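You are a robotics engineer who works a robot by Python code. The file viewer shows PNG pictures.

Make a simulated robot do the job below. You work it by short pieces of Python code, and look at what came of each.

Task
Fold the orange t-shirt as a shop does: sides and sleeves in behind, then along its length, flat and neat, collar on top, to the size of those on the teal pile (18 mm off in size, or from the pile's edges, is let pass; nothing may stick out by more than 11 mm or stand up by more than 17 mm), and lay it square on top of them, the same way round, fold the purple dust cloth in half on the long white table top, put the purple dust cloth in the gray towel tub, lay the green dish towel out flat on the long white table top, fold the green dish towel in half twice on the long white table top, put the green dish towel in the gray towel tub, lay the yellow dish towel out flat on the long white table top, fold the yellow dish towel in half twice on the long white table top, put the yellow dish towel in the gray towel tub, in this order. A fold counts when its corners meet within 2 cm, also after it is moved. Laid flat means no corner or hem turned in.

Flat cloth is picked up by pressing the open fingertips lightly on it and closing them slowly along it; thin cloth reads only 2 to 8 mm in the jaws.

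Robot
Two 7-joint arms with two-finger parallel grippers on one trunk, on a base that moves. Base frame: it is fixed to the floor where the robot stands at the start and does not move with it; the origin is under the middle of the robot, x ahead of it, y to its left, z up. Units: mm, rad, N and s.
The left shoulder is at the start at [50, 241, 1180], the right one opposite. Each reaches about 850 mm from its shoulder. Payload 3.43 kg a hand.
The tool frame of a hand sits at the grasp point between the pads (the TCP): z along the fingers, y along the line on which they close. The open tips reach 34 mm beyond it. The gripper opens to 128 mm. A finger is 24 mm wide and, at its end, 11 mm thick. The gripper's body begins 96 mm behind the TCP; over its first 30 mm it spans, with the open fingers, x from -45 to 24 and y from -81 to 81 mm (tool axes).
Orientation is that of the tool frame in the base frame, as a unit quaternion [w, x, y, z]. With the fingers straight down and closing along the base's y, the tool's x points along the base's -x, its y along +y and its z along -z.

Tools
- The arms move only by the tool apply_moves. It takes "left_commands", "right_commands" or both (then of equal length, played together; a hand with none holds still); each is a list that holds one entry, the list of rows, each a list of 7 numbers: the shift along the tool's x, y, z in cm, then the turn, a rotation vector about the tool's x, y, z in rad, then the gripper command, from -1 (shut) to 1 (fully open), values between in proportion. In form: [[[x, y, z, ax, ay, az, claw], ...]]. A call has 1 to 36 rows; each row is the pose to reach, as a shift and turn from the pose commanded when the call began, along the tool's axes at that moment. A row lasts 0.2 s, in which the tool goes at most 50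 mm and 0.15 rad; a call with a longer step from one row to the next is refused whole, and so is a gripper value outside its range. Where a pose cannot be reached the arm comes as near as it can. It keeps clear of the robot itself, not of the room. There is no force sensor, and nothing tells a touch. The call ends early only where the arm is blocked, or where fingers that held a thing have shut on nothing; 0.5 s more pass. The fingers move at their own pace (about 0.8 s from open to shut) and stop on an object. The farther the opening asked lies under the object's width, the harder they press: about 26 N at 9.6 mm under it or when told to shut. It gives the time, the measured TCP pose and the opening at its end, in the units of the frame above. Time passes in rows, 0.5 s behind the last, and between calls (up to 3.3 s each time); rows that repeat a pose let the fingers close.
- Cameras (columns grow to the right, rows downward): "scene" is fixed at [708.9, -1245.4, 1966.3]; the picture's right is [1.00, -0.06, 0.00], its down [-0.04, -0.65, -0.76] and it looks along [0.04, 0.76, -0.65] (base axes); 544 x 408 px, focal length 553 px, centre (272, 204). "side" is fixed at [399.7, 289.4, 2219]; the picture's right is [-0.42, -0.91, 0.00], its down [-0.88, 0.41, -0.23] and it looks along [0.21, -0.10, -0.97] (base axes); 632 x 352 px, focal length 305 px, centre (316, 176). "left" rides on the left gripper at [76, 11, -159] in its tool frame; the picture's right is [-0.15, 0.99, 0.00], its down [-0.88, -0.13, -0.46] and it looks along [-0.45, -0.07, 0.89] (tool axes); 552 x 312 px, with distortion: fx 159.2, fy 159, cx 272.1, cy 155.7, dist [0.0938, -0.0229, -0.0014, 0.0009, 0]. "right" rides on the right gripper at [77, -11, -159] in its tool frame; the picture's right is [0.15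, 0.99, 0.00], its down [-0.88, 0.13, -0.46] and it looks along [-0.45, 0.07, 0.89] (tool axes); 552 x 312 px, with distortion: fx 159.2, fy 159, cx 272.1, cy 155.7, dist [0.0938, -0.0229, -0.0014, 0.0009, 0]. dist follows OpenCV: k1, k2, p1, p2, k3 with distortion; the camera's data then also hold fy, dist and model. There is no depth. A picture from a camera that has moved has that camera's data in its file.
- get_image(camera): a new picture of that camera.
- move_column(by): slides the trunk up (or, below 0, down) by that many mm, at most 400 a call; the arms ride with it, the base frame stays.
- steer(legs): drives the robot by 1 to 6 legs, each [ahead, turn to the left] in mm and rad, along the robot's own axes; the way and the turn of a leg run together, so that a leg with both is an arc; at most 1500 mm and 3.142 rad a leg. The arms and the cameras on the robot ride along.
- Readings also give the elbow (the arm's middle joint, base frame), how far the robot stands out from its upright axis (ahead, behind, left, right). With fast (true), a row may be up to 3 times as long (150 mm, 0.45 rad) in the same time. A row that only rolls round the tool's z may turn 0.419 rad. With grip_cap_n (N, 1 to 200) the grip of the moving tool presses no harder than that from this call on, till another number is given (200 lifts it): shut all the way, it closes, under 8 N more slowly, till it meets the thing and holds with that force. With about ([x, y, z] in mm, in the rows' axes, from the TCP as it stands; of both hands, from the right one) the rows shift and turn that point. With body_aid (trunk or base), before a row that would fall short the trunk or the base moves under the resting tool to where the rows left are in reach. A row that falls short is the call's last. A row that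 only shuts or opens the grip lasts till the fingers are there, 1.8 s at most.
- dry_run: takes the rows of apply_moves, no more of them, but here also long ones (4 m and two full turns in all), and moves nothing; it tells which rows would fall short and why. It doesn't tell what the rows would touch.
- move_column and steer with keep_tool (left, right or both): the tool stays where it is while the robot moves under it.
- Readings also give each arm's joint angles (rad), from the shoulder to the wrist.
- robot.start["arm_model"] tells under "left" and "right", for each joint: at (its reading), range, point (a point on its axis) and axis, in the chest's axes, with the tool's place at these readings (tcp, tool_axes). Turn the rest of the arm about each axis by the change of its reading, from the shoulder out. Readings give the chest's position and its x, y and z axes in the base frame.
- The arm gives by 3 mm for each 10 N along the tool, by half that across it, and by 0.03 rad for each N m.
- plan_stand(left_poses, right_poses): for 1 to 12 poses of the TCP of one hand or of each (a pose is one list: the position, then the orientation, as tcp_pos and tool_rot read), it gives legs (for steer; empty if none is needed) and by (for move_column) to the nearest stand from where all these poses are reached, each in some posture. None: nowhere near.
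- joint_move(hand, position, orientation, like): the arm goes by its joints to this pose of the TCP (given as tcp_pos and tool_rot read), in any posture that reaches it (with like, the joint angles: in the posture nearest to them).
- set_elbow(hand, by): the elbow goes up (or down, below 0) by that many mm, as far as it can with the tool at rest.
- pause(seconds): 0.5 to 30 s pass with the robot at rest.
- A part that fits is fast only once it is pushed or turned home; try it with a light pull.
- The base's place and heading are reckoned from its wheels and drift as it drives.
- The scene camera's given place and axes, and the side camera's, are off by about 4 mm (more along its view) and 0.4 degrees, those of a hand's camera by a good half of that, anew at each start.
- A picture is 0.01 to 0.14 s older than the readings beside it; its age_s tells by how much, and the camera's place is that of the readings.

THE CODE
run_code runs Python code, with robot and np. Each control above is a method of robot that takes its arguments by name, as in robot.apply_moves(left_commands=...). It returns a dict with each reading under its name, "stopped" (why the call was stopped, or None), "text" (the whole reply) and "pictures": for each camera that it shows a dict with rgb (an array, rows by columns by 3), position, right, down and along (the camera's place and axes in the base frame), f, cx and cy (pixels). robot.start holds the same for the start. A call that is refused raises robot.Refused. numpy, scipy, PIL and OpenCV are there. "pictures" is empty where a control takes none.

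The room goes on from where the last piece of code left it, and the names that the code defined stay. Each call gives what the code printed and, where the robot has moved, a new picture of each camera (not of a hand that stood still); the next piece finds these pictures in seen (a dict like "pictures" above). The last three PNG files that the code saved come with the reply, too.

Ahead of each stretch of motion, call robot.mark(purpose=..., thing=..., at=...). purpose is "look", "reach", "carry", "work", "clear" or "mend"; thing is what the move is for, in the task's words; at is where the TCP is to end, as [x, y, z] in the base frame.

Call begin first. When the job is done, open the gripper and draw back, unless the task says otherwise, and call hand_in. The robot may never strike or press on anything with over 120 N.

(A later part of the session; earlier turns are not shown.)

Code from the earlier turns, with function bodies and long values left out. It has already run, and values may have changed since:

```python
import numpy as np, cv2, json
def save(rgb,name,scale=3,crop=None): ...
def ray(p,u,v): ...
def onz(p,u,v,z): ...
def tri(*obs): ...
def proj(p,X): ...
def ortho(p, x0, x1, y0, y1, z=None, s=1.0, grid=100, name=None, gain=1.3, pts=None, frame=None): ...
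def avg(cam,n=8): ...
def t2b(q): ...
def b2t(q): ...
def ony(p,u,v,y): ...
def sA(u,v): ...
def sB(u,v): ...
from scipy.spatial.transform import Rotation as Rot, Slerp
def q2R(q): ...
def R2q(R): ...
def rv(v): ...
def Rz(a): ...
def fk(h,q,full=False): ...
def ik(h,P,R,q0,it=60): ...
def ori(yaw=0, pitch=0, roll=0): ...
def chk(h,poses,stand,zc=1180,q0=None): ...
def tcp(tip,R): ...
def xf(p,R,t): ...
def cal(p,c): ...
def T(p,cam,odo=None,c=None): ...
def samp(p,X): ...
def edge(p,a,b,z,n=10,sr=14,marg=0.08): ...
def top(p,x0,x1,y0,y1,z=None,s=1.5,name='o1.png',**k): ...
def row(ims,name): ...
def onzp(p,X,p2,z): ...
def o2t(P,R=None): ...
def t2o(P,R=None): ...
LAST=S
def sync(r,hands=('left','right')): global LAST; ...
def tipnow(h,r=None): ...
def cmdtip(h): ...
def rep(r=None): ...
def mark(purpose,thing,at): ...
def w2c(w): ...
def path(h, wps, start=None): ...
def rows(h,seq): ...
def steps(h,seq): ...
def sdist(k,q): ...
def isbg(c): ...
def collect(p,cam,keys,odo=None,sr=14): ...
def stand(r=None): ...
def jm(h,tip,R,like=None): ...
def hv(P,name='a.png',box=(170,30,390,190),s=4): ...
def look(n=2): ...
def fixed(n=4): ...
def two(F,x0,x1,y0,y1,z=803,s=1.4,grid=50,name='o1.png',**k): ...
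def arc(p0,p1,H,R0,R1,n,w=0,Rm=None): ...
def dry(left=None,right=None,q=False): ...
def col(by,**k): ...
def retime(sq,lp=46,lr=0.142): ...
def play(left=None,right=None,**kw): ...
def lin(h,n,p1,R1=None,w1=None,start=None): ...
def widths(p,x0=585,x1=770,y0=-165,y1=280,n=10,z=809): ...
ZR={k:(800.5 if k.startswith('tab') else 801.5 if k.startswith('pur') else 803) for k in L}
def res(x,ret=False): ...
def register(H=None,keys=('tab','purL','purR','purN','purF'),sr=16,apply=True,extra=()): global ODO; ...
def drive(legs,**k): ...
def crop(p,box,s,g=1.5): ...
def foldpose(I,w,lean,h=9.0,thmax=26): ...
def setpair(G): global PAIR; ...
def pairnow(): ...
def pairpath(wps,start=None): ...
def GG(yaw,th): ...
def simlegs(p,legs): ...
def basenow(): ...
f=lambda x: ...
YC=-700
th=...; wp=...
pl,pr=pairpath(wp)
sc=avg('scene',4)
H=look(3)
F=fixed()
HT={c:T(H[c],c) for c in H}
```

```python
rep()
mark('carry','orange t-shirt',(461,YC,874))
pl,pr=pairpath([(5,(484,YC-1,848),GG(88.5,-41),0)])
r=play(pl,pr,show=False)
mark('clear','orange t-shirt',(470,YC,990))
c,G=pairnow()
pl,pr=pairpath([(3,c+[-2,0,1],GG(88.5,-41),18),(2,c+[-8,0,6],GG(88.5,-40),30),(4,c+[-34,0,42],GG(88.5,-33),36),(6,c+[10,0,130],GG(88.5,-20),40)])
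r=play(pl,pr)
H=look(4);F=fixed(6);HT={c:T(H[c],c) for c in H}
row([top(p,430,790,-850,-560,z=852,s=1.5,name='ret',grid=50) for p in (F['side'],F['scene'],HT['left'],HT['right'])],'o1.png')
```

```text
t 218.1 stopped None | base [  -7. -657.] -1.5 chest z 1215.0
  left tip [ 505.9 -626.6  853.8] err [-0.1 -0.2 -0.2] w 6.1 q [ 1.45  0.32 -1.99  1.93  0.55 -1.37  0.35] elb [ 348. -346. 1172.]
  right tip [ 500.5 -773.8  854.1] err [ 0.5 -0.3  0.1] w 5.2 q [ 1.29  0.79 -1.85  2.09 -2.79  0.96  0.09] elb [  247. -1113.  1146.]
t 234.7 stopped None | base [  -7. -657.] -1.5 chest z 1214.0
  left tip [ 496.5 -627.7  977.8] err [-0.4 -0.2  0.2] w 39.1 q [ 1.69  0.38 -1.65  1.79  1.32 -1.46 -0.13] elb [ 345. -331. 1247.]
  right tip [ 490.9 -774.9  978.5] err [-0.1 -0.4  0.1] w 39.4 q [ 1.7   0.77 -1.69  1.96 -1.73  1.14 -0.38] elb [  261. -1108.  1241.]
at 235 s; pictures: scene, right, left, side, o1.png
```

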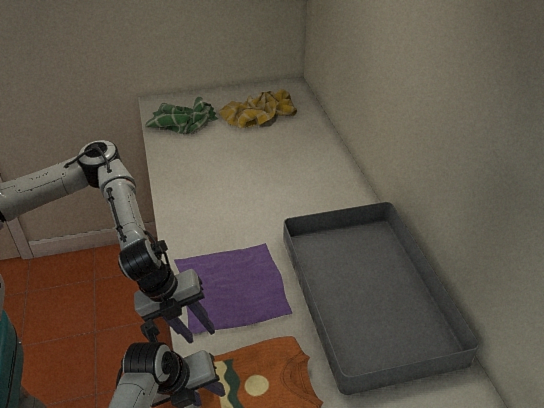

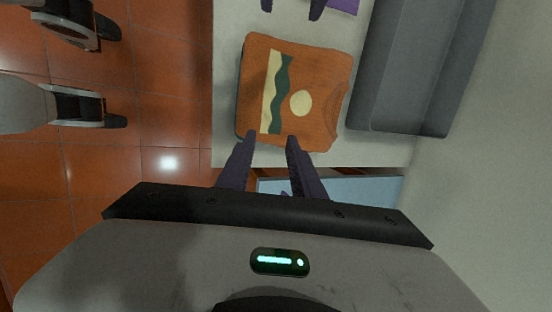

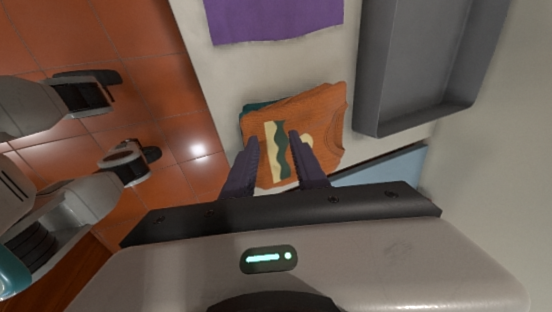

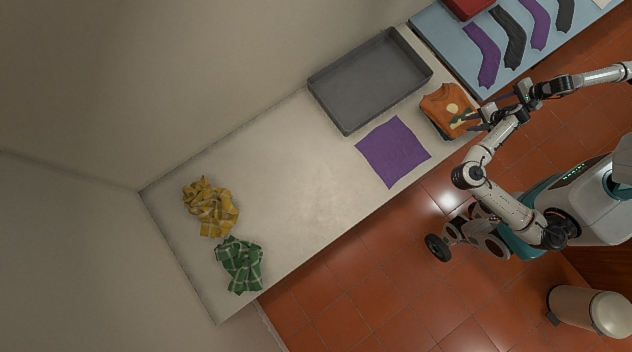

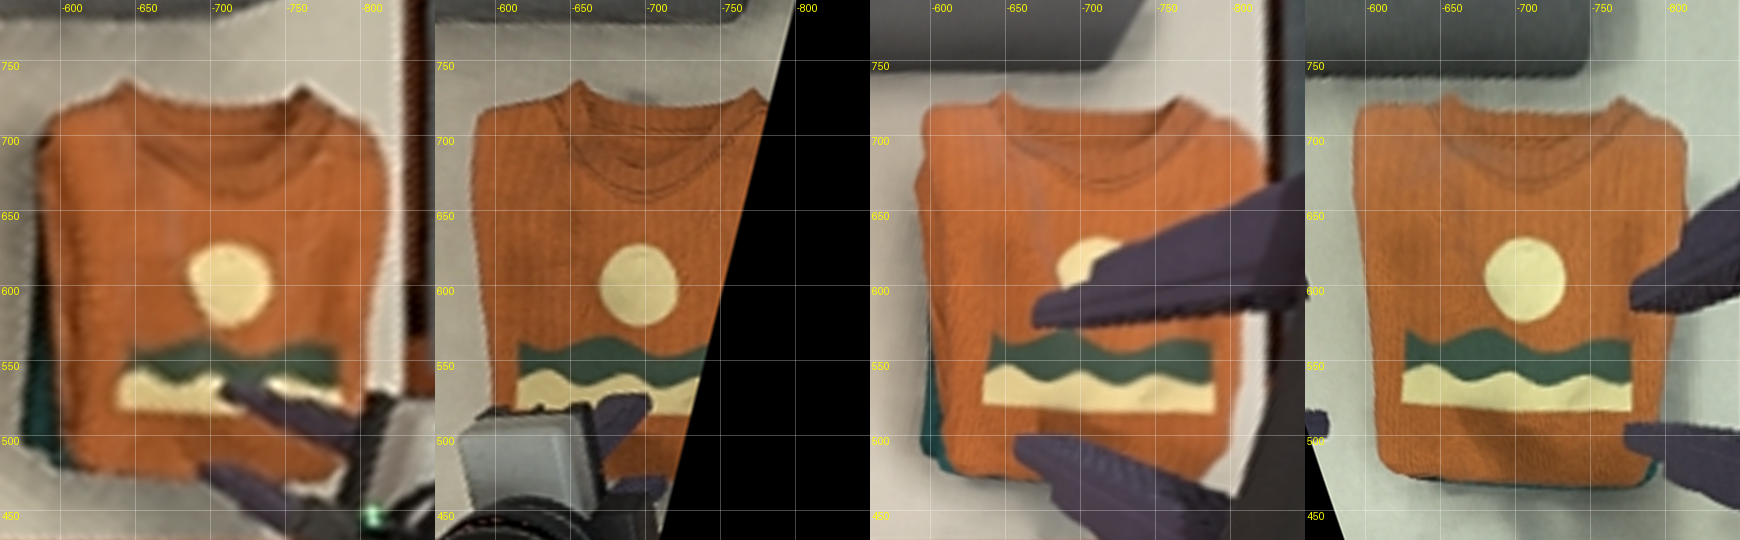

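```python
mark('mend','orange t-shirt sides',(660,-610,868))
r=drive([[140,0.02]])
H=look(4);register(H,keys=('tab','purL','purR','purN','purF','tabR'),sr=16);rep()
HT={c:T(H[c],c) for c in H};F=fixed(4)
row([top(p,430,790,-850,-560,z=848,s=1.5,name='ret',grid=50) for p in (F['side'],F['scene'],HT['left'],HT['right'])],'o1.png')
save(np.clip(H['left']['rgb']*1.5,0,255).astype(np.uint8),'a.png',5,(170,60,340,200))
```

```text
t 236.3 stopped None | base [ 132. -659.] -0.7 chest z 1213.9
  left tip [ 634.2 -620.9  977.3] err [0. 0. 0.] w 39.1 q [ 1.69  0.38 -1.65  1.79  1.32 -1.46 -0.13] elb [ 477. -328. 1246.]
  right tip [ 631.7 -767.9  978.2] err [0. 0. 0.] w 39.4 q [ 1.7   0.77 -1.69  1.97 -1.73  1.14 -0.38] elb [  408. -1106.  1241.]
register n [18, 10] base shift [-2.3  2.9] turn deg -0.12 rms 0.48
t 236.3 stopped None | base [ 130. -656.] -0.9 chest z 1213.9
  left tip [ 632.  -619.1  977.3] err [0. 0. 0.] w 39.1 q [ 1.69  0.38 -1.65  1.79  1.32 -1.46 -0.13] elb [ 475. -326. 1246.]
  right tip [ 629.2 -766.   978.2] err [0. 0. 0.] w 39.4 q [ 1.7   0.77 -1.69  1.97 -1.73  1.14 -0.38] elb [  405. -1104.  1241.]
at 236 s; pictures: scene, right, left, side, o1.png, a.png
```

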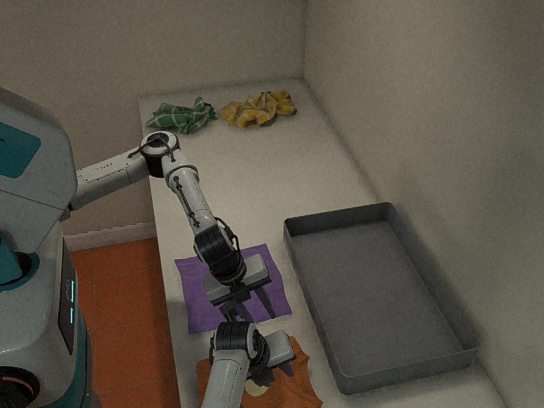

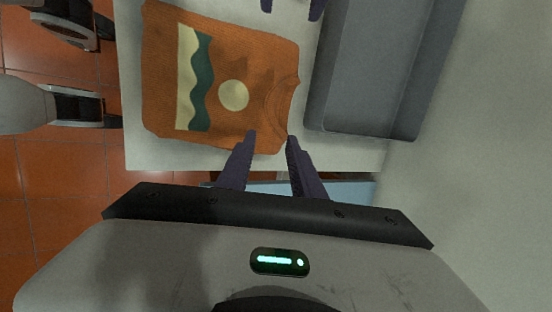

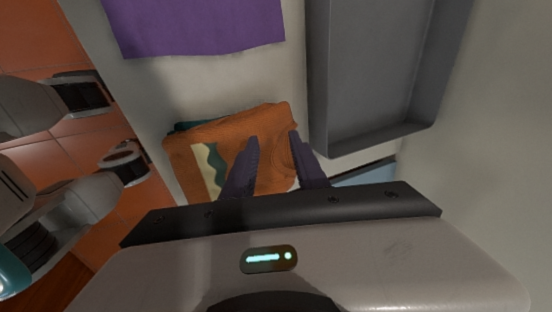

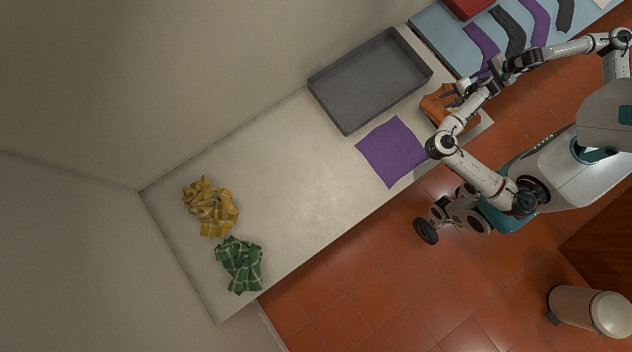

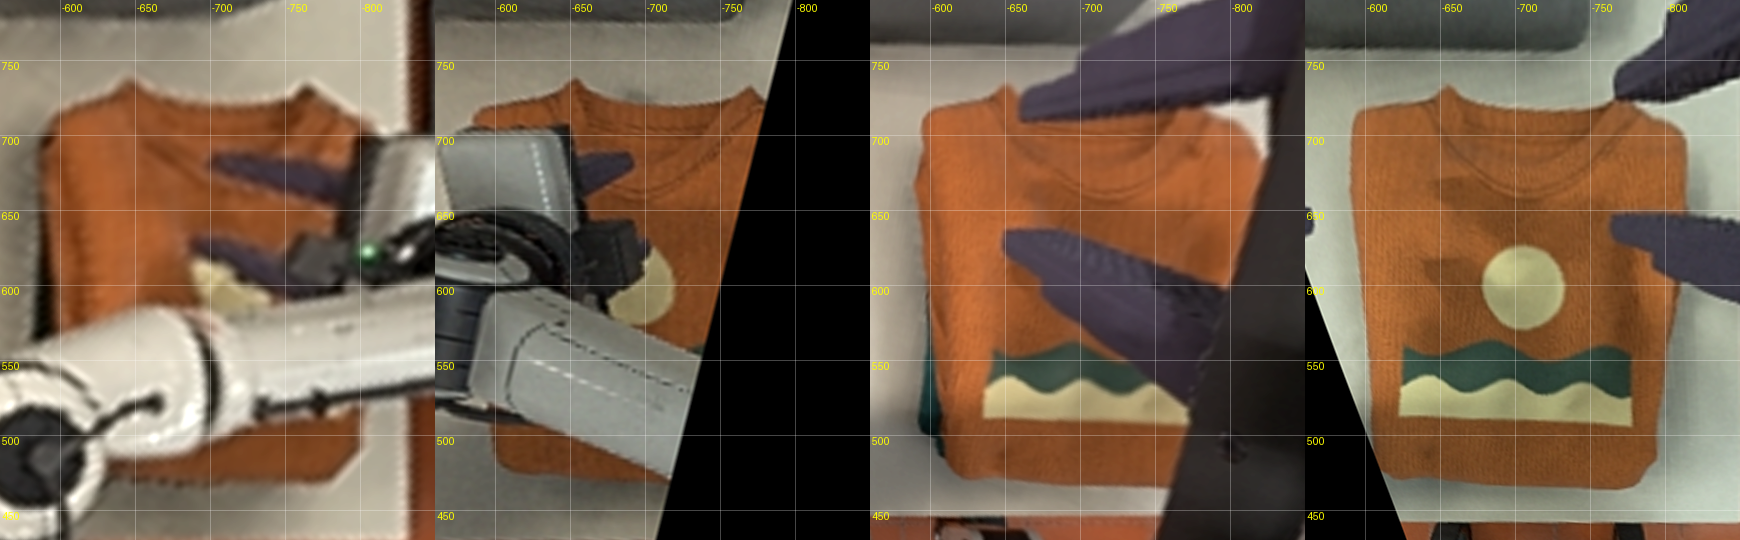

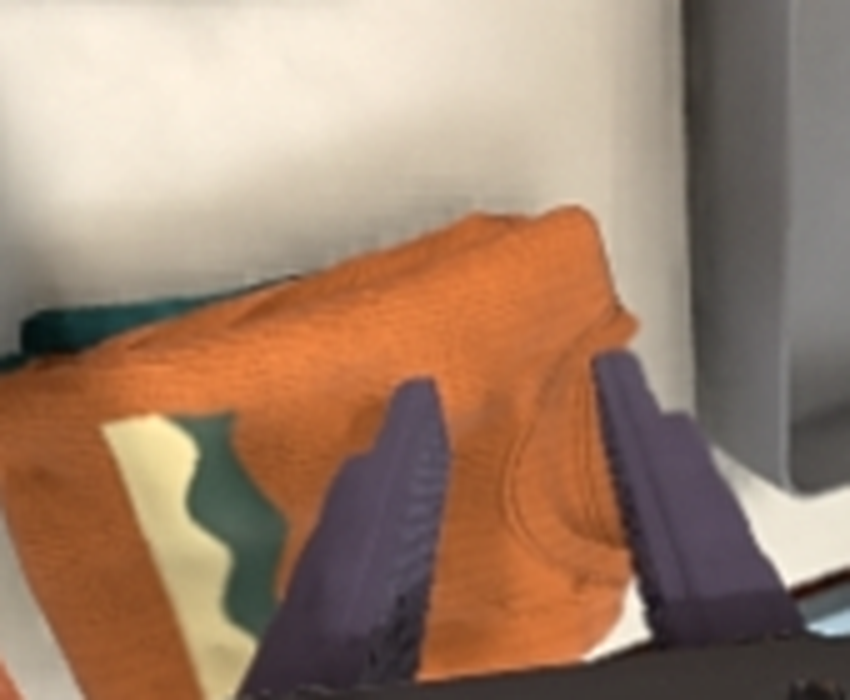

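```python
RL=ori(-91,18);RR=ori(-91,-18)
pl=path('left',[(6,(660,-562,900),RL,52),(4,(661,-564,839),RL,52),(7,(661,-612,839),RL,52),(2,None,None,None)])
pr=path('right',[(6,(658,-842,900),RR,52),(4,(659,-840,839),RR,52),(7,(659,-792,839),RR,52),(2,None,None,None)])
r=play(pl,pr)
H1=look(2);F1=fixed(2)
pl=path('left',[(4,(661,-575,842),RL,52),(6,(655,-580,930),ori(-91,5),52)])
pr=path('right',[(4,(659,-829,842),RR,52),(6,(655,-790,930),ori(-91,-15),52)])
r=play(pl,pr)
H=look(3);F=fixed(4);HT={c:T(H[c],c) for c in H}
row([top(p,430,790,-850,-560,z=848,s=1.5,name='ret',grid=50) for p in (F['side'],F['scene'],HT['left'],HT['right'])],'o1.png')
row([crop(H1['left'],(170,40,380,200),3.5),crop(H1['right'],(150,0,380,190),3)],'a.png')
```

```text
t 240.3 stopped None | base [ 124. -657.] -0.8 chest z 1213.7
  left tip [ 661.4 -611.4  839. ] err [0.4 0.6 0. ] w 50.2 q [ 1.34  0.43 -1.58  1.31  1.6  -1.18 -0.75] elb [ 463. -308. 1146.]
  right tip [ 659.6 -792.4  839.4] err [ 0.6 -0.4  0.4] w 50.4 q [ 1.42  0.6  -1.72  1.36 -1.4   1.11 -0.88] elb [  435. -1061.  1172.]
t 243.0 stopped None | base [ 124. -657.] -0.8 chest z 1214.7
  left tip [ 654.7 -579.9  930.2] err [-0.3  0.1  0.2] w 50.2 q [ 1.55  0.41 -1.59  1.39  1.61 -1.47 -0.6 ] elb [ 474. -316. 1209.]
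  right tip [ 655.1 -789.5  930.5] err [0.1 0.5 0.5] w 50.4 q [ 1.58  0.62 -1.66  1.46 -1.37  1.29 -0.76] elb [  436. -1066.  1216.]
at 243 s; pictures: scene, right, left, side, o1.png, a.png
```

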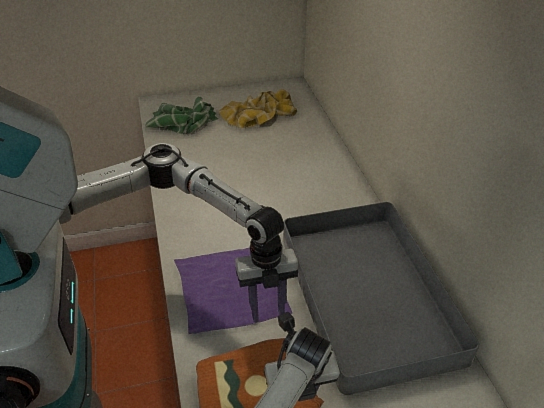

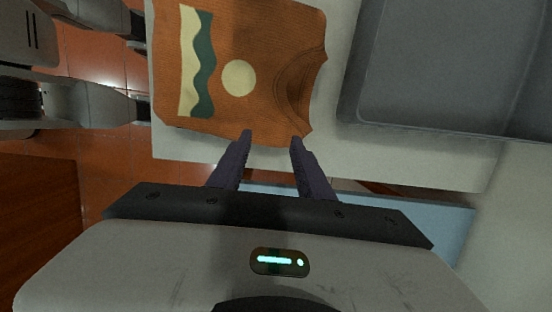

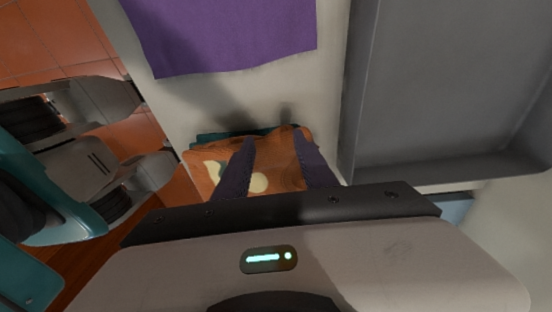

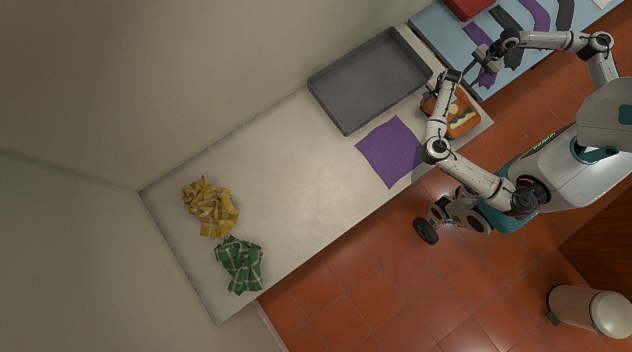

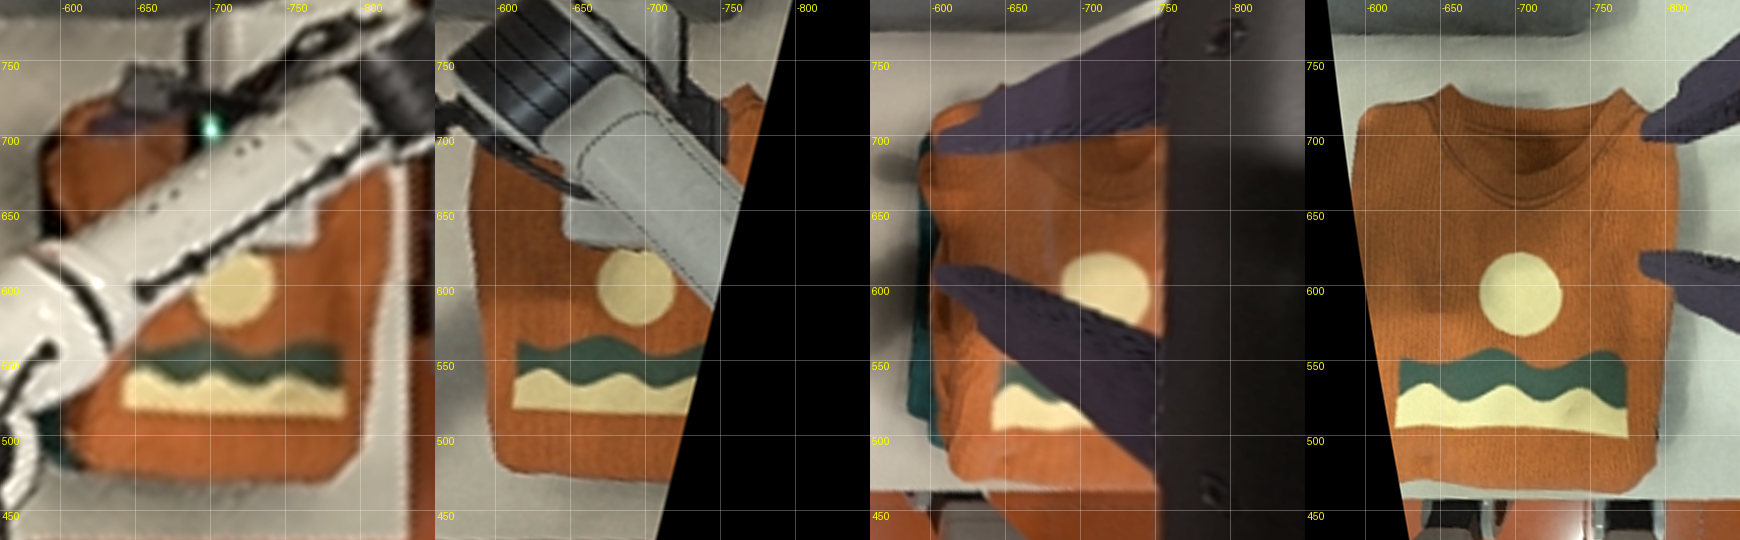

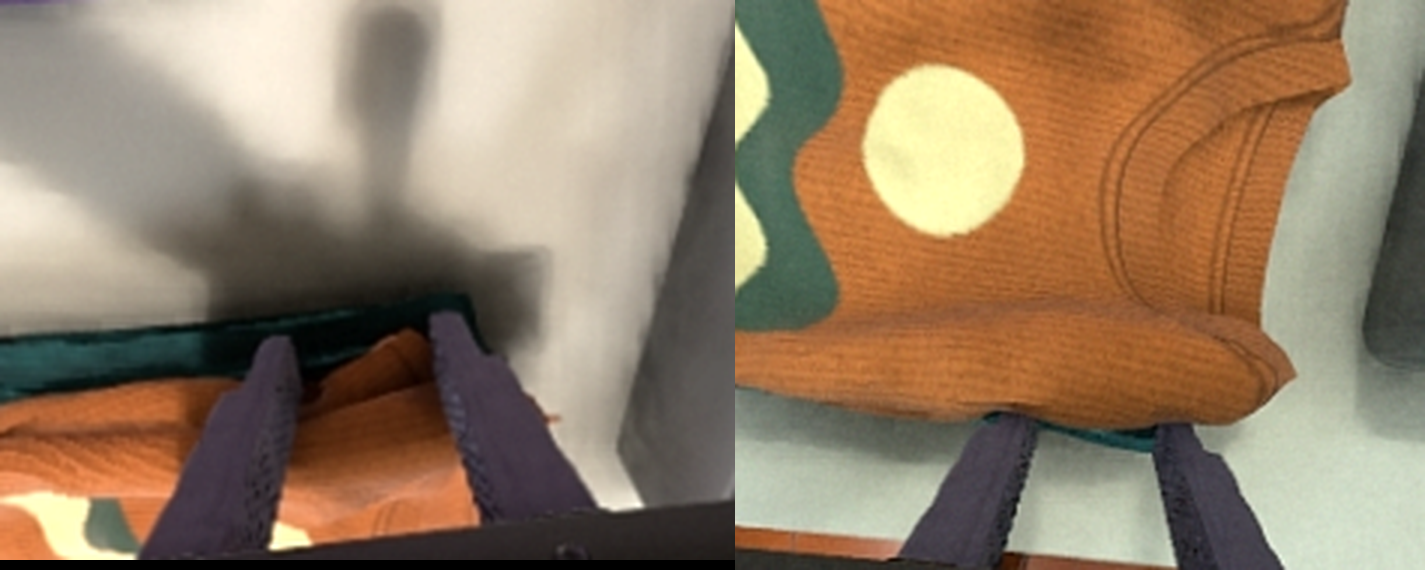

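```python
mark('mend','orange t-shirt fold',(480,-700,875))
r=drive([[-135,0]])
AY=np.radians(88.5);U3=np.array([1,-0.026,0])
def foldpose2(I,w,lean,h=9.0,thmax=26):
    th=min(np.radians(thmax),np.arcsin(min(1,h/(w+11))))
    R=Rz(AY)@rv([-th,0,0])@ori(180,lean);d=np.cos(th)*U3+np.array([0,0,np.sin(th)])
    return (np.array(I,float)-max(w,7)/2*d,R,w)
H=look(3);register(H,keys=('tab','purL','purR','purN','purF','tabR'),sr=16)
IL=np.array([472+29,-630,843.]);IR=np.array([467+29,-768,846.])
cL,RL,_=foldpose2(IL,40,0);cR,RR,_=foldpose2(IR,40,-15)
pl=path('left',[(6,cL+[-1,0,42],RL,40),(4,cL,RL,40),(1,None,None,None)])
pr=path('right',[(6,cR+[-1,0,42],RR,40),(4,cR,RR,40),(1,None,None,None)])
r=play(pl,pr)
hv(look(),box=(190,70,360,190),s=4)
```

```text
t 244.6 stopped None | base [  -9. -657.] -0.6 chest z 1214.7
  left tip [ 517.5 -578.3  930.4] err [0. 0. 0.] w 50.2 q [ 1.55  0.41 -1.59  1.38  1.61 -1.47 -0.6 ] elb [ 337. -315. 1208.]
  right tip [ 517.4 -788.8  930.7] err [0. 0. 0.] w 50.4 q [ 1.58  0.62 -1.66  1.46 -1.37  1.29 -0.77] elb [  298. -1065.  1216.]
register n [17, 10] base shift [1.8 0.6] turn deg -0.01 rms 0.7
t 246.9 stopped None | base [  -8. -656.] -0.7 chest z 1214.8
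  left tip [ 480.8 -629.7  839.8] err [-0.5 -0.2  0.3] w 40.4 q [ 1.45  0.29 -1.76  1.59  1.26 -1.31 -0.22] elb [ 345. -349. 1174.]
  right tip [ 476.2 -767.3  842.5] err [-0.2  0.2 -0. ] w 40.4 q [ 1.45  0.7  -1.78  1.79 -1.78  1.   -0.44] elb [  282. -1086.  1180.]
at 249 s; pictures: scene, right, left, side, a.png
```

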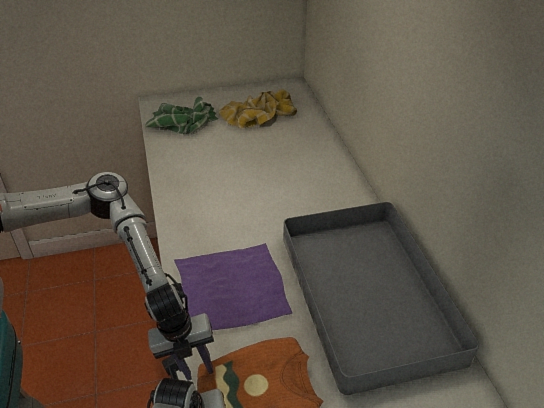

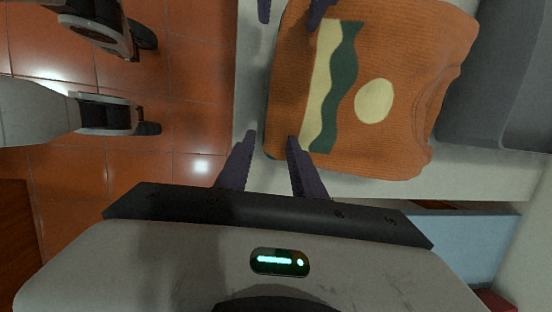

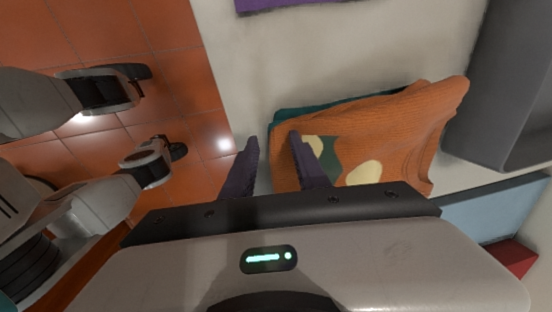

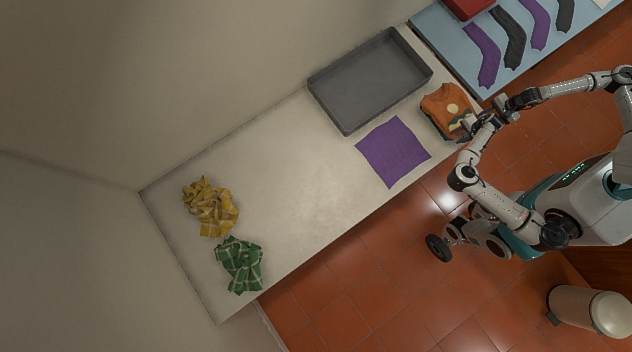

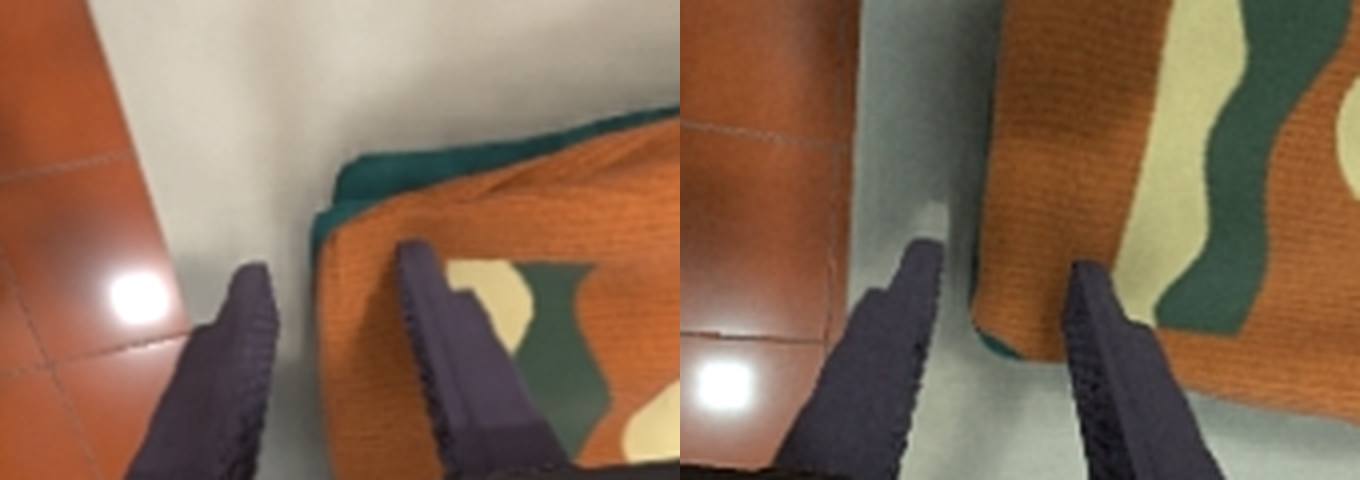

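```python
IL[2]-=4.5;IR[2]-=4.5
r=play([foldpose2(IL,40,0)]*3,[foldpose2(IR,40,-15)]*3)
```

```text
t 254.3 stopped None | base [  -8. -656.] -0.7 chest z 1214.8
  left tip [ 481.6 -629.9  834.7] err [ 0.3 -0.4 -0.3] w 40.4 q [ 1.44  0.29 -1.76  1.58  1.26 -1.3  -0.22] elb [ 345. -349. 1171.]
  right tip [ 476.  -767.3  838. ] err [-0.4  0.2 -0. ] w 40.4 q [ 1.44  0.7  -1.79  1.79 -1.79  0.99 -0.44] elb [  282. -1085.  1178.]
at 254 s; pictures: scene, right, left, side
```

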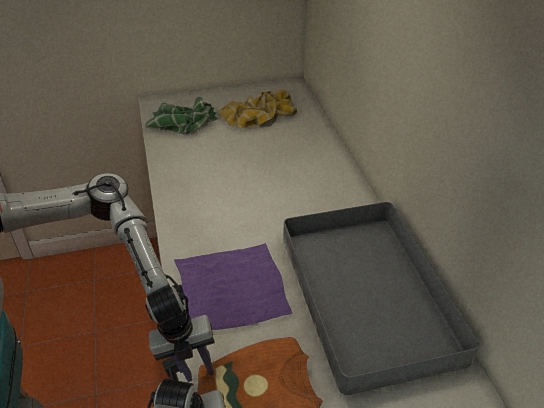

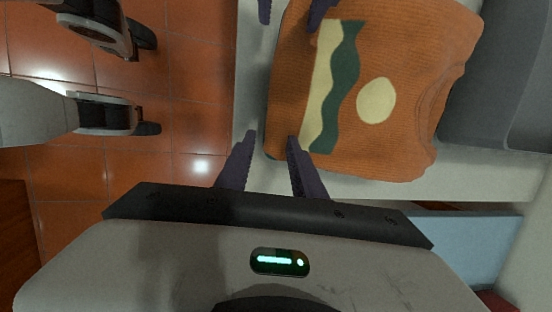

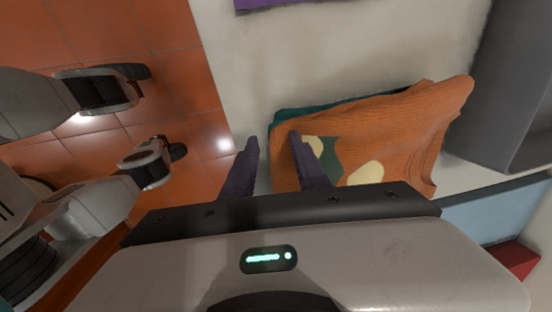

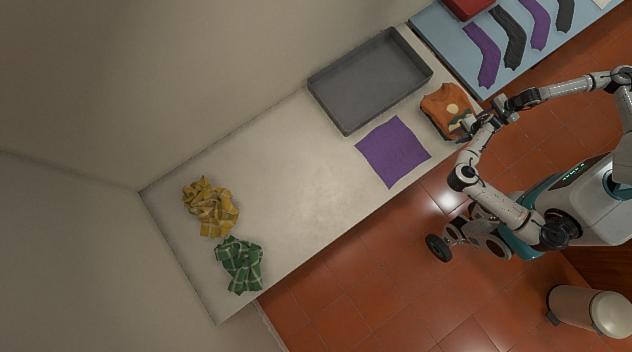

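```python
ws=[36,32,27,23,19,15,11,7,3,0,0,0]
pl=[foldpose2(IL,max(w,7),0,h=9,thmax=27)[:2]+(w,) for w in ws];pr=[foldpose2(IR,max(w,7),-15,h=9,thmax=27)[:2]+(w,) for w in ws]
r=play(pl,pr)
c0=setpair(GG(88.5,-27))
pl,pr=pairpath([(5,c0+[6,0,50],GG(88.5,-22),0)])
r=play(pl,pr)
hv(look(),box=(170,60,380,190),s=3)
```

```text
t 260.0 stopped None | base [  -8. -656.] -0.7 chest z 1214.5
  left tip [ 497.9 -629.8  836.6] err [ 0.   0.1 -0.3] w 5.5 q [ 1.43  0.31 -1.86  1.77  0.87 -1.28  0.07] elb [ 343. -342. 1167.]
  right tip [ 493.2 -767.9  839.8] err [ 0.4  0.  -0.1] w 5.4 q [ 1.39  0.76 -1.83  1.97 -2.3   0.91 -0.14] elb [  267. -1100.  1167.]
t 261.3 stopped None | base [  -8. -656.] -0.7 chest z 1215.4
  left tip [ 504.3 -629.5  886.5] err [ 0.6  0.4 -0.4] w 5.4 q [ 1.53  0.32 -1.77  1.74  1.1  -1.32 -0.07] elb [ 345. -338. 1199.]
  right tip [ 499.3 -768.   889.6] err [ 0.3 -0.  -0.4] w 5.2 q [ 1.52  0.76 -1.78  1.94 -2.    0.99 -0.29] elb [  272. -1098.  1198.]
at 262 s; pictures: scene, right, left, side, a.png
```

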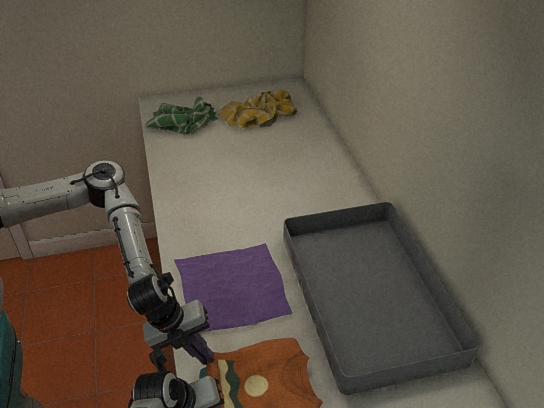

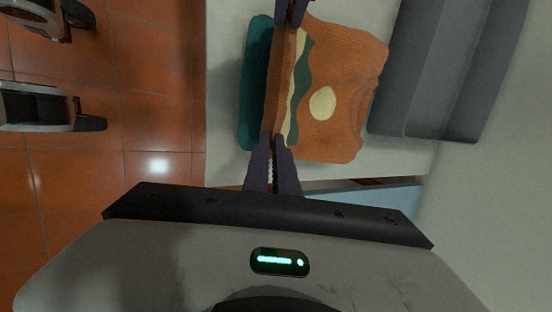

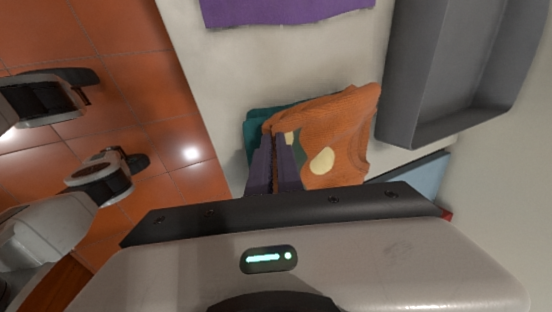

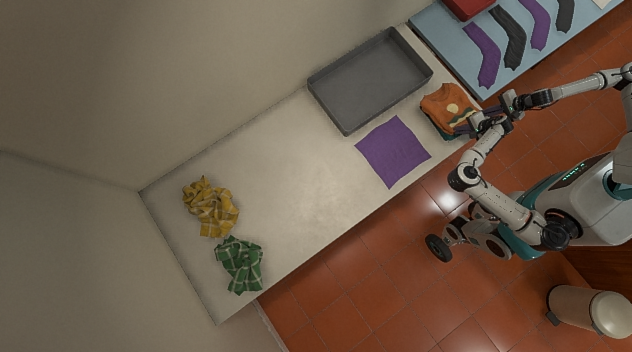

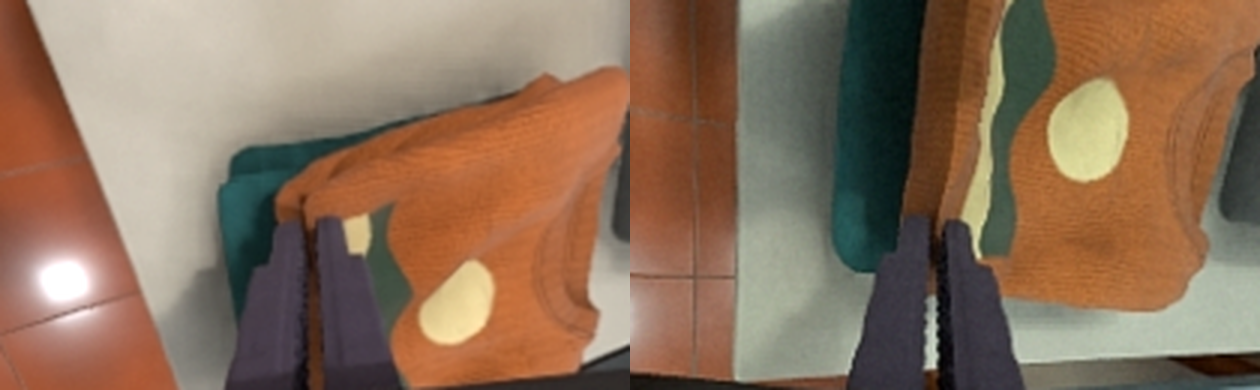

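```python
rep()
F=fixed(3)
row([crop(F['side'],(0,0,632,352),1.6,1.1),crop(F['scene'],(0,0,544,408),1.38,1.1)],'a.png')
H=look(2); hv(H,'b.png',box=(0,0,552,312),s=2)
print(ZR)
```

```text
t 261.3 stopped None | base [  -8. -656.] -0.7 chest z 1215.4
  left tip [ 504.3 -629.5  886.5] err [ 0.6  0.4 -0.4] w 5.4 q [ 1.53  0.32 -1.77  1.74  1.1  -1.32 -0.07] elb [ 345. -338. 1199.]
  right tip [ 499.3 -768.   889.6] err [ 0.3 -0.  -0.4] w 5.2 q [ 1.52  0.76 -1.78  1.94 -2.    0.99 -0.29] elb [  272. -1098.  1198.]
{'near': 803, 'far': 803, 'hem': 803, 'tab': 800.5, 'purL': 801.5, 'purR': 801.5, 'purN': 801.5, 'purF': 801.5, 'tabR': 800.5, 'slA': 803, 'slB': 803, 'shN': 803}
at 262 s; pictures: a.png
```

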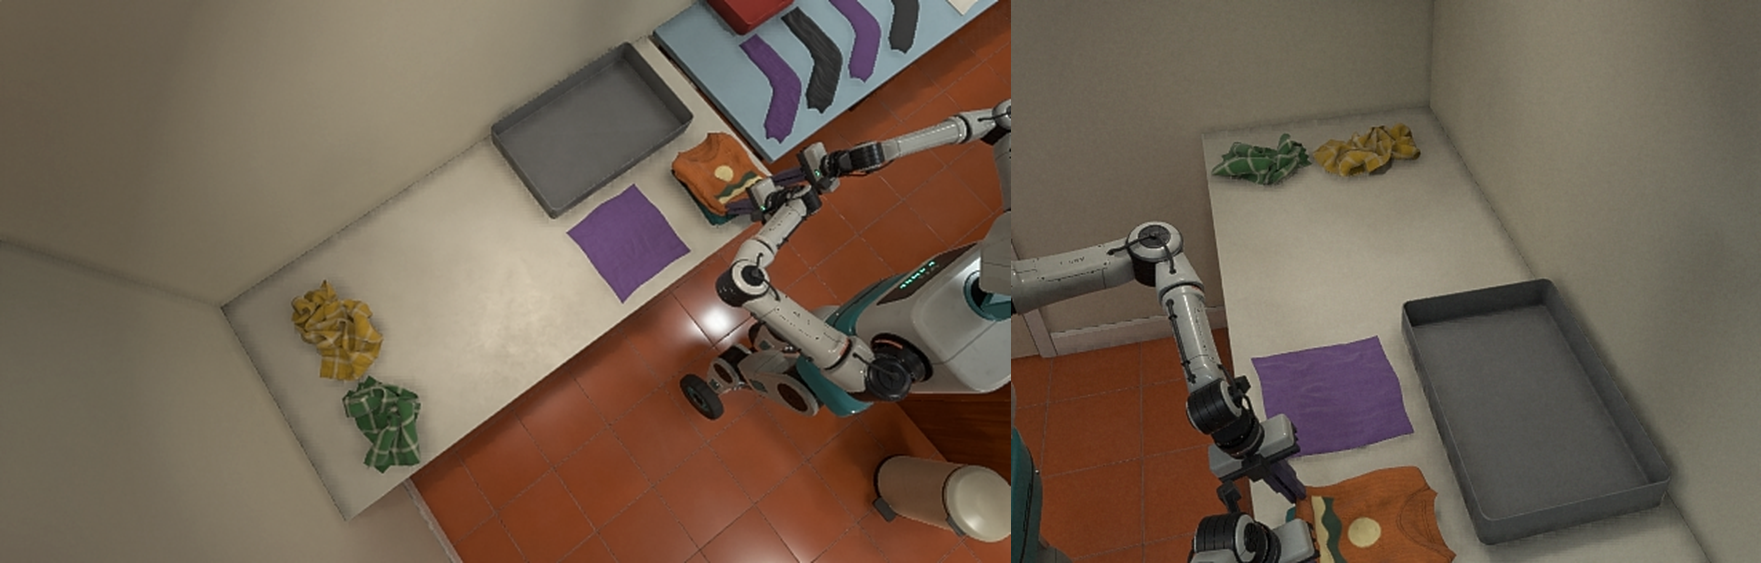

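View b.png

```text
The path b.png is not an absolute path, it should start with `/`. Maybe you meant /b.png?
```

```python
import os;print(os.getcwd())
hv(H,'b.png',box=(60,0,500,312),s=2)
two(F,400,850,-900,-500,z=835,s=2,name='c.png')
```

```text
/workdir/runs/start0
at 262 s; pictures: b.png, c.png
```

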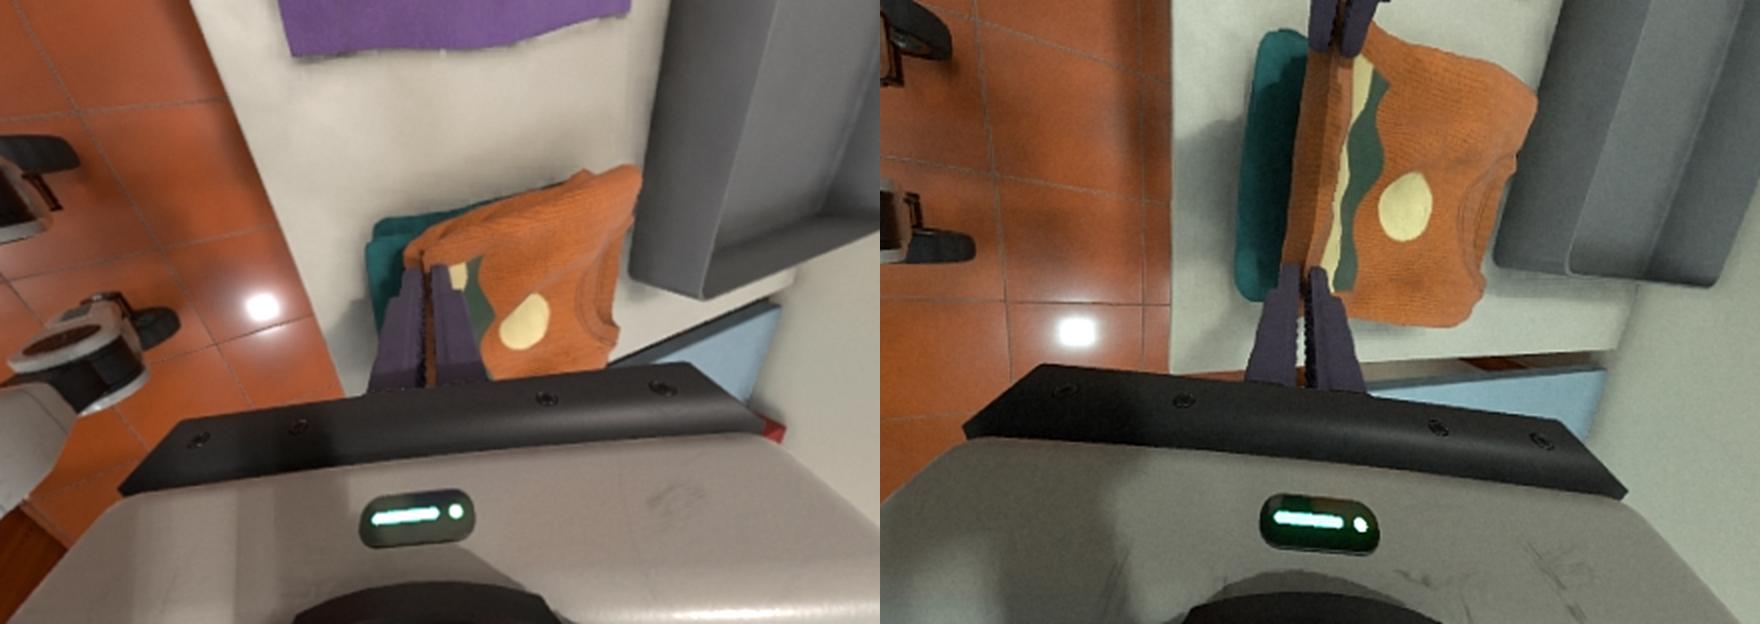

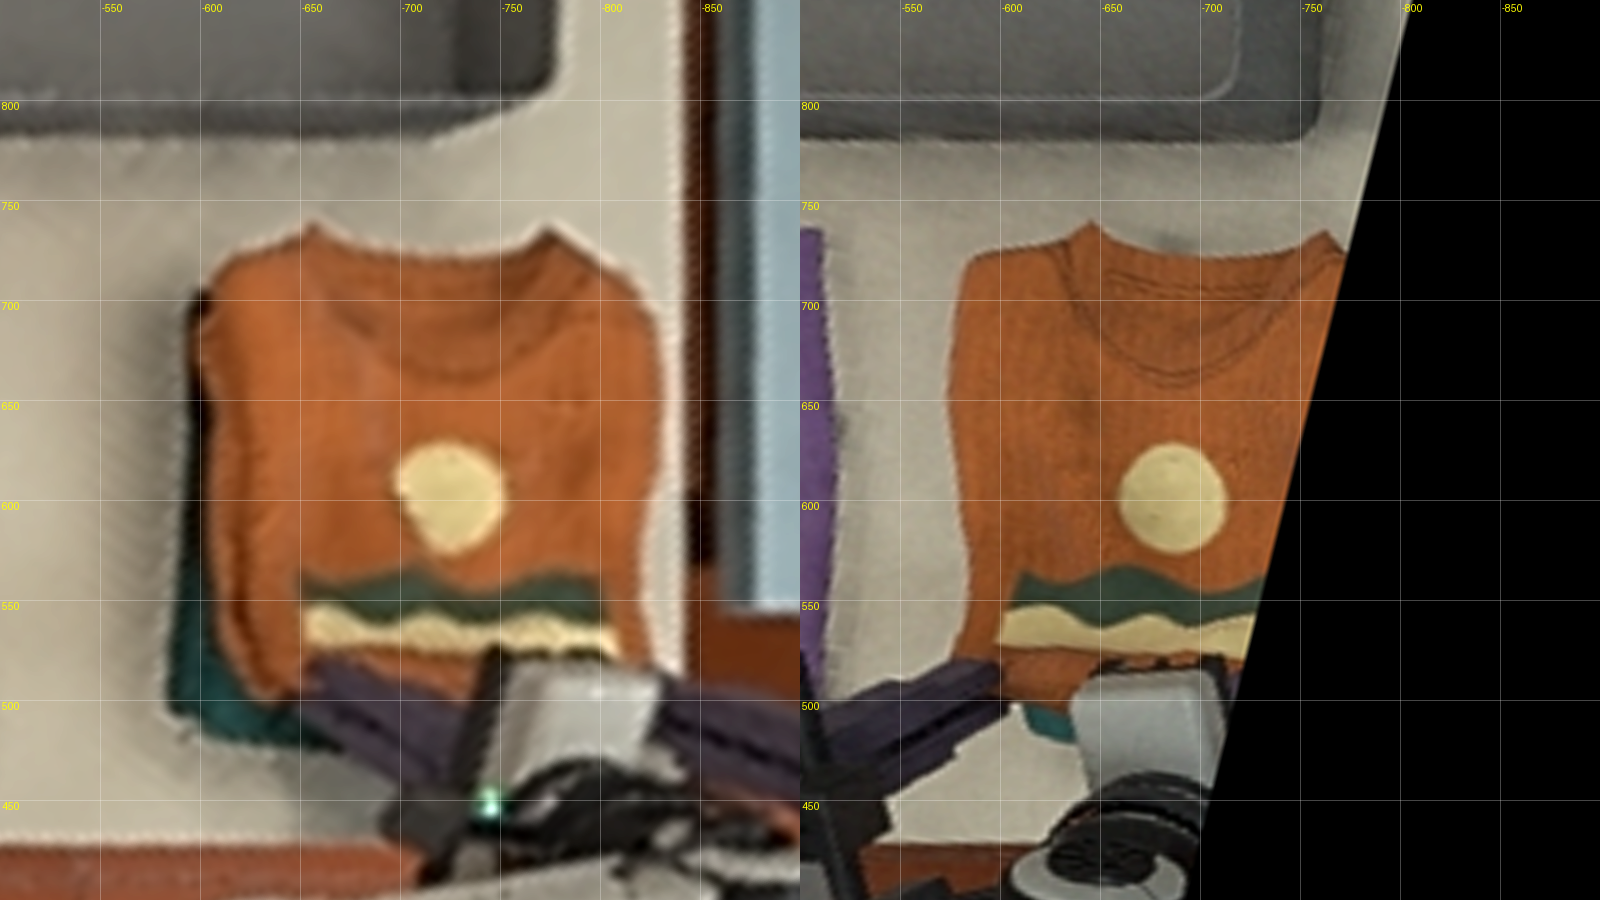

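```python
c,G=pairnow();print(c,Rot.from_matrix(G).as_euler('ZYX',degrees=True))
for h in PAIR: print(h,PAIR[h][0].round(1),PAIR[h][1].round(2).tolist())
l,r=pairpath([(4,[530,-699,990],GG(88.5,-28),None),(5,[590,-699,1100],GG(88.5,-35),None)])
dry(l,r)
st,zc=stand();print(st,zc)
for h,s in(('left',l),('right',r)): chk(h,[(tcp(p,R),R) for p,R,w in s[::2]],st,zc,LAST[h+'_joint angles'])
print(LAST['text'])
```

```text
[ 501.381 -698.919  888.411] [ 88.5   0.  -22. ]
left [69.   0.1 -1.7] [[1.0, -0.0, -0.0], [-0.0, -1.0, -0.0], [-0.0, -0.0, -1.0]]
right [-69.   -0.1   1.7] [[0.97, -0.0, 0.26], [-0.0, -1.0, -0.0], [0.26, -0.0, -0.97]]
left steps (np.float64(34.0), 0.034) right steps (np.float64(33.9), 0.034) every row is in reach
(np.float64(-9.18726734692873), np.float64(-654.7690799550654), np.float64(-0.6522769362676955)) 1215.4
left [ 493. -630.  930.] err 0.0 0.0 q [ 1.55  0.32 -1.76  1.75  1.11 -1.34 -0.07] elb [ 345. -338. 1205.]
left [ 508. -630.  990.] err 0.0 0.0 q [ 1.65  0.34 -1.7   1.77  1.16 -1.39 -0.1 ] elb [ 343. -334. 1235.]
left [ 528. -630. 1045.] err 0.0 0.0 q [ 1.73  0.34 -1.65  1.73  1.2  -1.43 -0.15] elb [ 340. -334. 1261.]
left [ 557. -630. 1100.] err 0.0 0.0 q [ 1.81  0.32 -1.6   1.64  1.23 -1.45 -0.24] elb [ 337. -340. 1285.]
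left [ 573. -629. 1126.] err 0.0 0.0 q [ 1.84  0.3  -1.58  1.57  1.24 -1.45 -0.29] elb [ 336. -344. 1295.]
right [ 489. -776.  932.] err 0.0 0.0 q [ 1.53  0.77 -1.77  1.96 -1.99  1.   -0.29] elb [  272. -1101.  1203.]
right [ 503. -776.  992.] err 0.0 0.0 q [ 1.64  0.78 -1.71  1.98 -1.92  1.07 -0.31] elb [  269. -1103.  1228.]
right [ 523. -776. 1047.] err 0.0 0.0 q [ 1.72  0.77 -1.66  1.95 -1.86  1.11 -0.36] elb [  269. -1101.  1250.]
right [ 552. -776. 1102.] err 0.0 0.0 q [ 1.8   0.73 -1.61  1.85 -1.79  1.15 -0.44] elb [  273. -1092.  1270.]
right [ 568. -776. 1128.] err 0.0 0.0 q [ 1.83  0.71 -1.59  1.78 -1.77  1.16 -0.49] elb [  276. -1086.  1279.]
t: 261.3
left_tcp_pos: [604.0, -525.7, 918.0]
left_tool_rot: [0.123, 0.634, 0.749, 0.145]
left_gripper_width: 5.4
left_joint angles: [1.529, 0.323, -1.77, 1.737, 1.105, -1.325, -0.07]
left_elbow: [405.0, -268.0, 1199.0]
right_tcp_pos: [627.3, -671.1, 920.1]
right_tool_rot: [0.025, 0.611, 0.759, 0.226]
right_gripper_width: 5.2
right_joint angles: [1.515, 0.757, -1.778, 1.943, -2.004, 0.991, -0.286]
right_elbow: [478.0, -1028.0, 1198.0]
left joints allow a turn about the tool's z of: [2.967, -4.189]
right joints allow a turn about the tool's z of: [3.491, -2.967]
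trunk travel left (down, up): [-386.0, 15.0]
robot x, y, heading: [118.6, -647.4, 0.18]
stands out: [530.0, 280.0, 380.0, 500.0]
chest position: [117.2, -646.1, 1215.4]
chest axes: [[0.9844, 0.1762, 0.0], [-0.1762, 0.9844, -0.0002], [0.0, 0.0002, 1.0]]
at 262 s; pictures: scene, side
```

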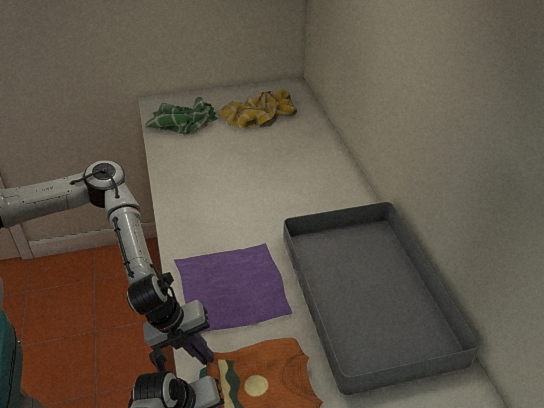

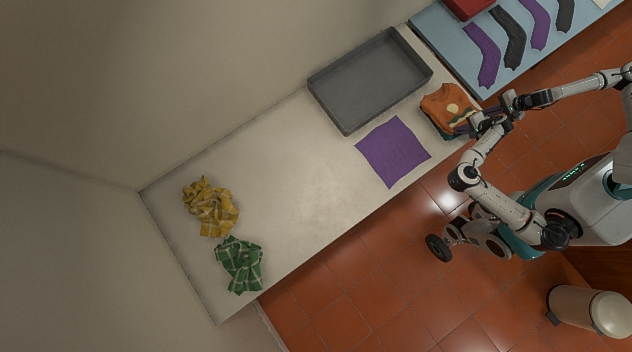

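```python
st,zc=stand()
# test of the laying poses, relative to the present stand
def pp(c,G): return {h:(np.array(c,float)+G@PAIR[h][0],G@PAIR[h][1]) for h in PAIR}
for h in PAIR:
    chk(h,[(tcp(*pp(c,G)[h]),pp(c,G)[h][1]) for c,G in [([395,-660,1110],GG(89.3,-10)),([395,-660,1000],GG(89.3,0)),([520,-660,900],GG(89.3,5)),([580,-660,820],GG(89.3,5))]],st,zc,LAST[h+'_joint angles'])
l,r=pairpath([(4,[520,-699,1000],GG(88.5,-20),None),(4,[495,-690,1098],GG(88.8,-15),None),(4,[400,-660,1115],GG(89.3,-8),None)])
if dry(l,r):
    mark('mend','orange t-shirt',[395,-591,1149])
    play(l,r)
    F=fixed(2)
    row([crop(F['side'],(330,40,632,300),2.6,1.1),crop(F['scene'],(0,130,400,408),2.4,1.1)],'a.png')
```

```text
left [ 390. -591. 1142.] err 0.0 0.0 q [ 1.91  0.46 -1.42  1.9   1.79 -1.73 -0.1 ] elb [ 314. -298. 1315.]
left [ 396. -591. 1032.] err 0.0 0.0 q [ 1.71  0.46 -1.56  1.86  1.71 -1.61 -0.17] elb [ 329. -298. 1255.]
left [ 524. -591.  932.] err 0.0 0.0 q [ 1.52  0.24 -1.65  1.15  1.63 -1.52 -0.66] elb [ 350. -364. 1198.]
left [ 584. -591.  852.] err 0.1 0.0 q [ 1.37 -0.05 -1.67  0.49  1.6  -1.43 -1.03] elb [ 345. -452. 1152.]
right [ 388. -738. 1144.] err 0.1 0.0 q [ 1.95  0.7  -1.48  2.02 -1.27  1.45 -0.22] elb [  268. -1082.  1310.]
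right [ 394. -738. 1034.] err 0.0 0.0 q [ 1.73  0.68 -1.61  1.97 -1.35  1.33 -0.3 ] elb [  286. -1080.  1256.]
right [ 522. -738.  934.] err 0.0 0.0 q [ 1.52  0.42 -1.67  1.27 -1.34  1.31 -0.75] elb [  328. -1007.  1199.]
right [ 582. -738.  854.] err 0.0 0.0 q [ 1.37  0.16 -1.67  0.7  -1.32  1.28 -1.09] elb [ 340. -931. 1152.]
left steps (np.float64(37.5), 0.041) right steps (np.float64(37.5), 0.041) every row is in reach
t 264.5 stopped None | base [  -8. -656.] -0.7 chest z 1215.2
  left tip [ 401.4 -590.9 1113.4] err [ 0.4  0.1 -0. ] w 5.2 q [ 1.9   0.45 -1.4   1.85  1.8  -1.76 -0.14] elb [ 317. -301. 1311.]
  right tip [ 398.9 -729.4 1116. ] err [-0.1 -0.4 -0.7] w 5.2 q [ 1.96  0.67 -1.49  1.96 -1.23  1.46 -0.26] elb [  269. -1078.  1314.]
at 266 s; pictures: scene, right, left, side, a.png
```

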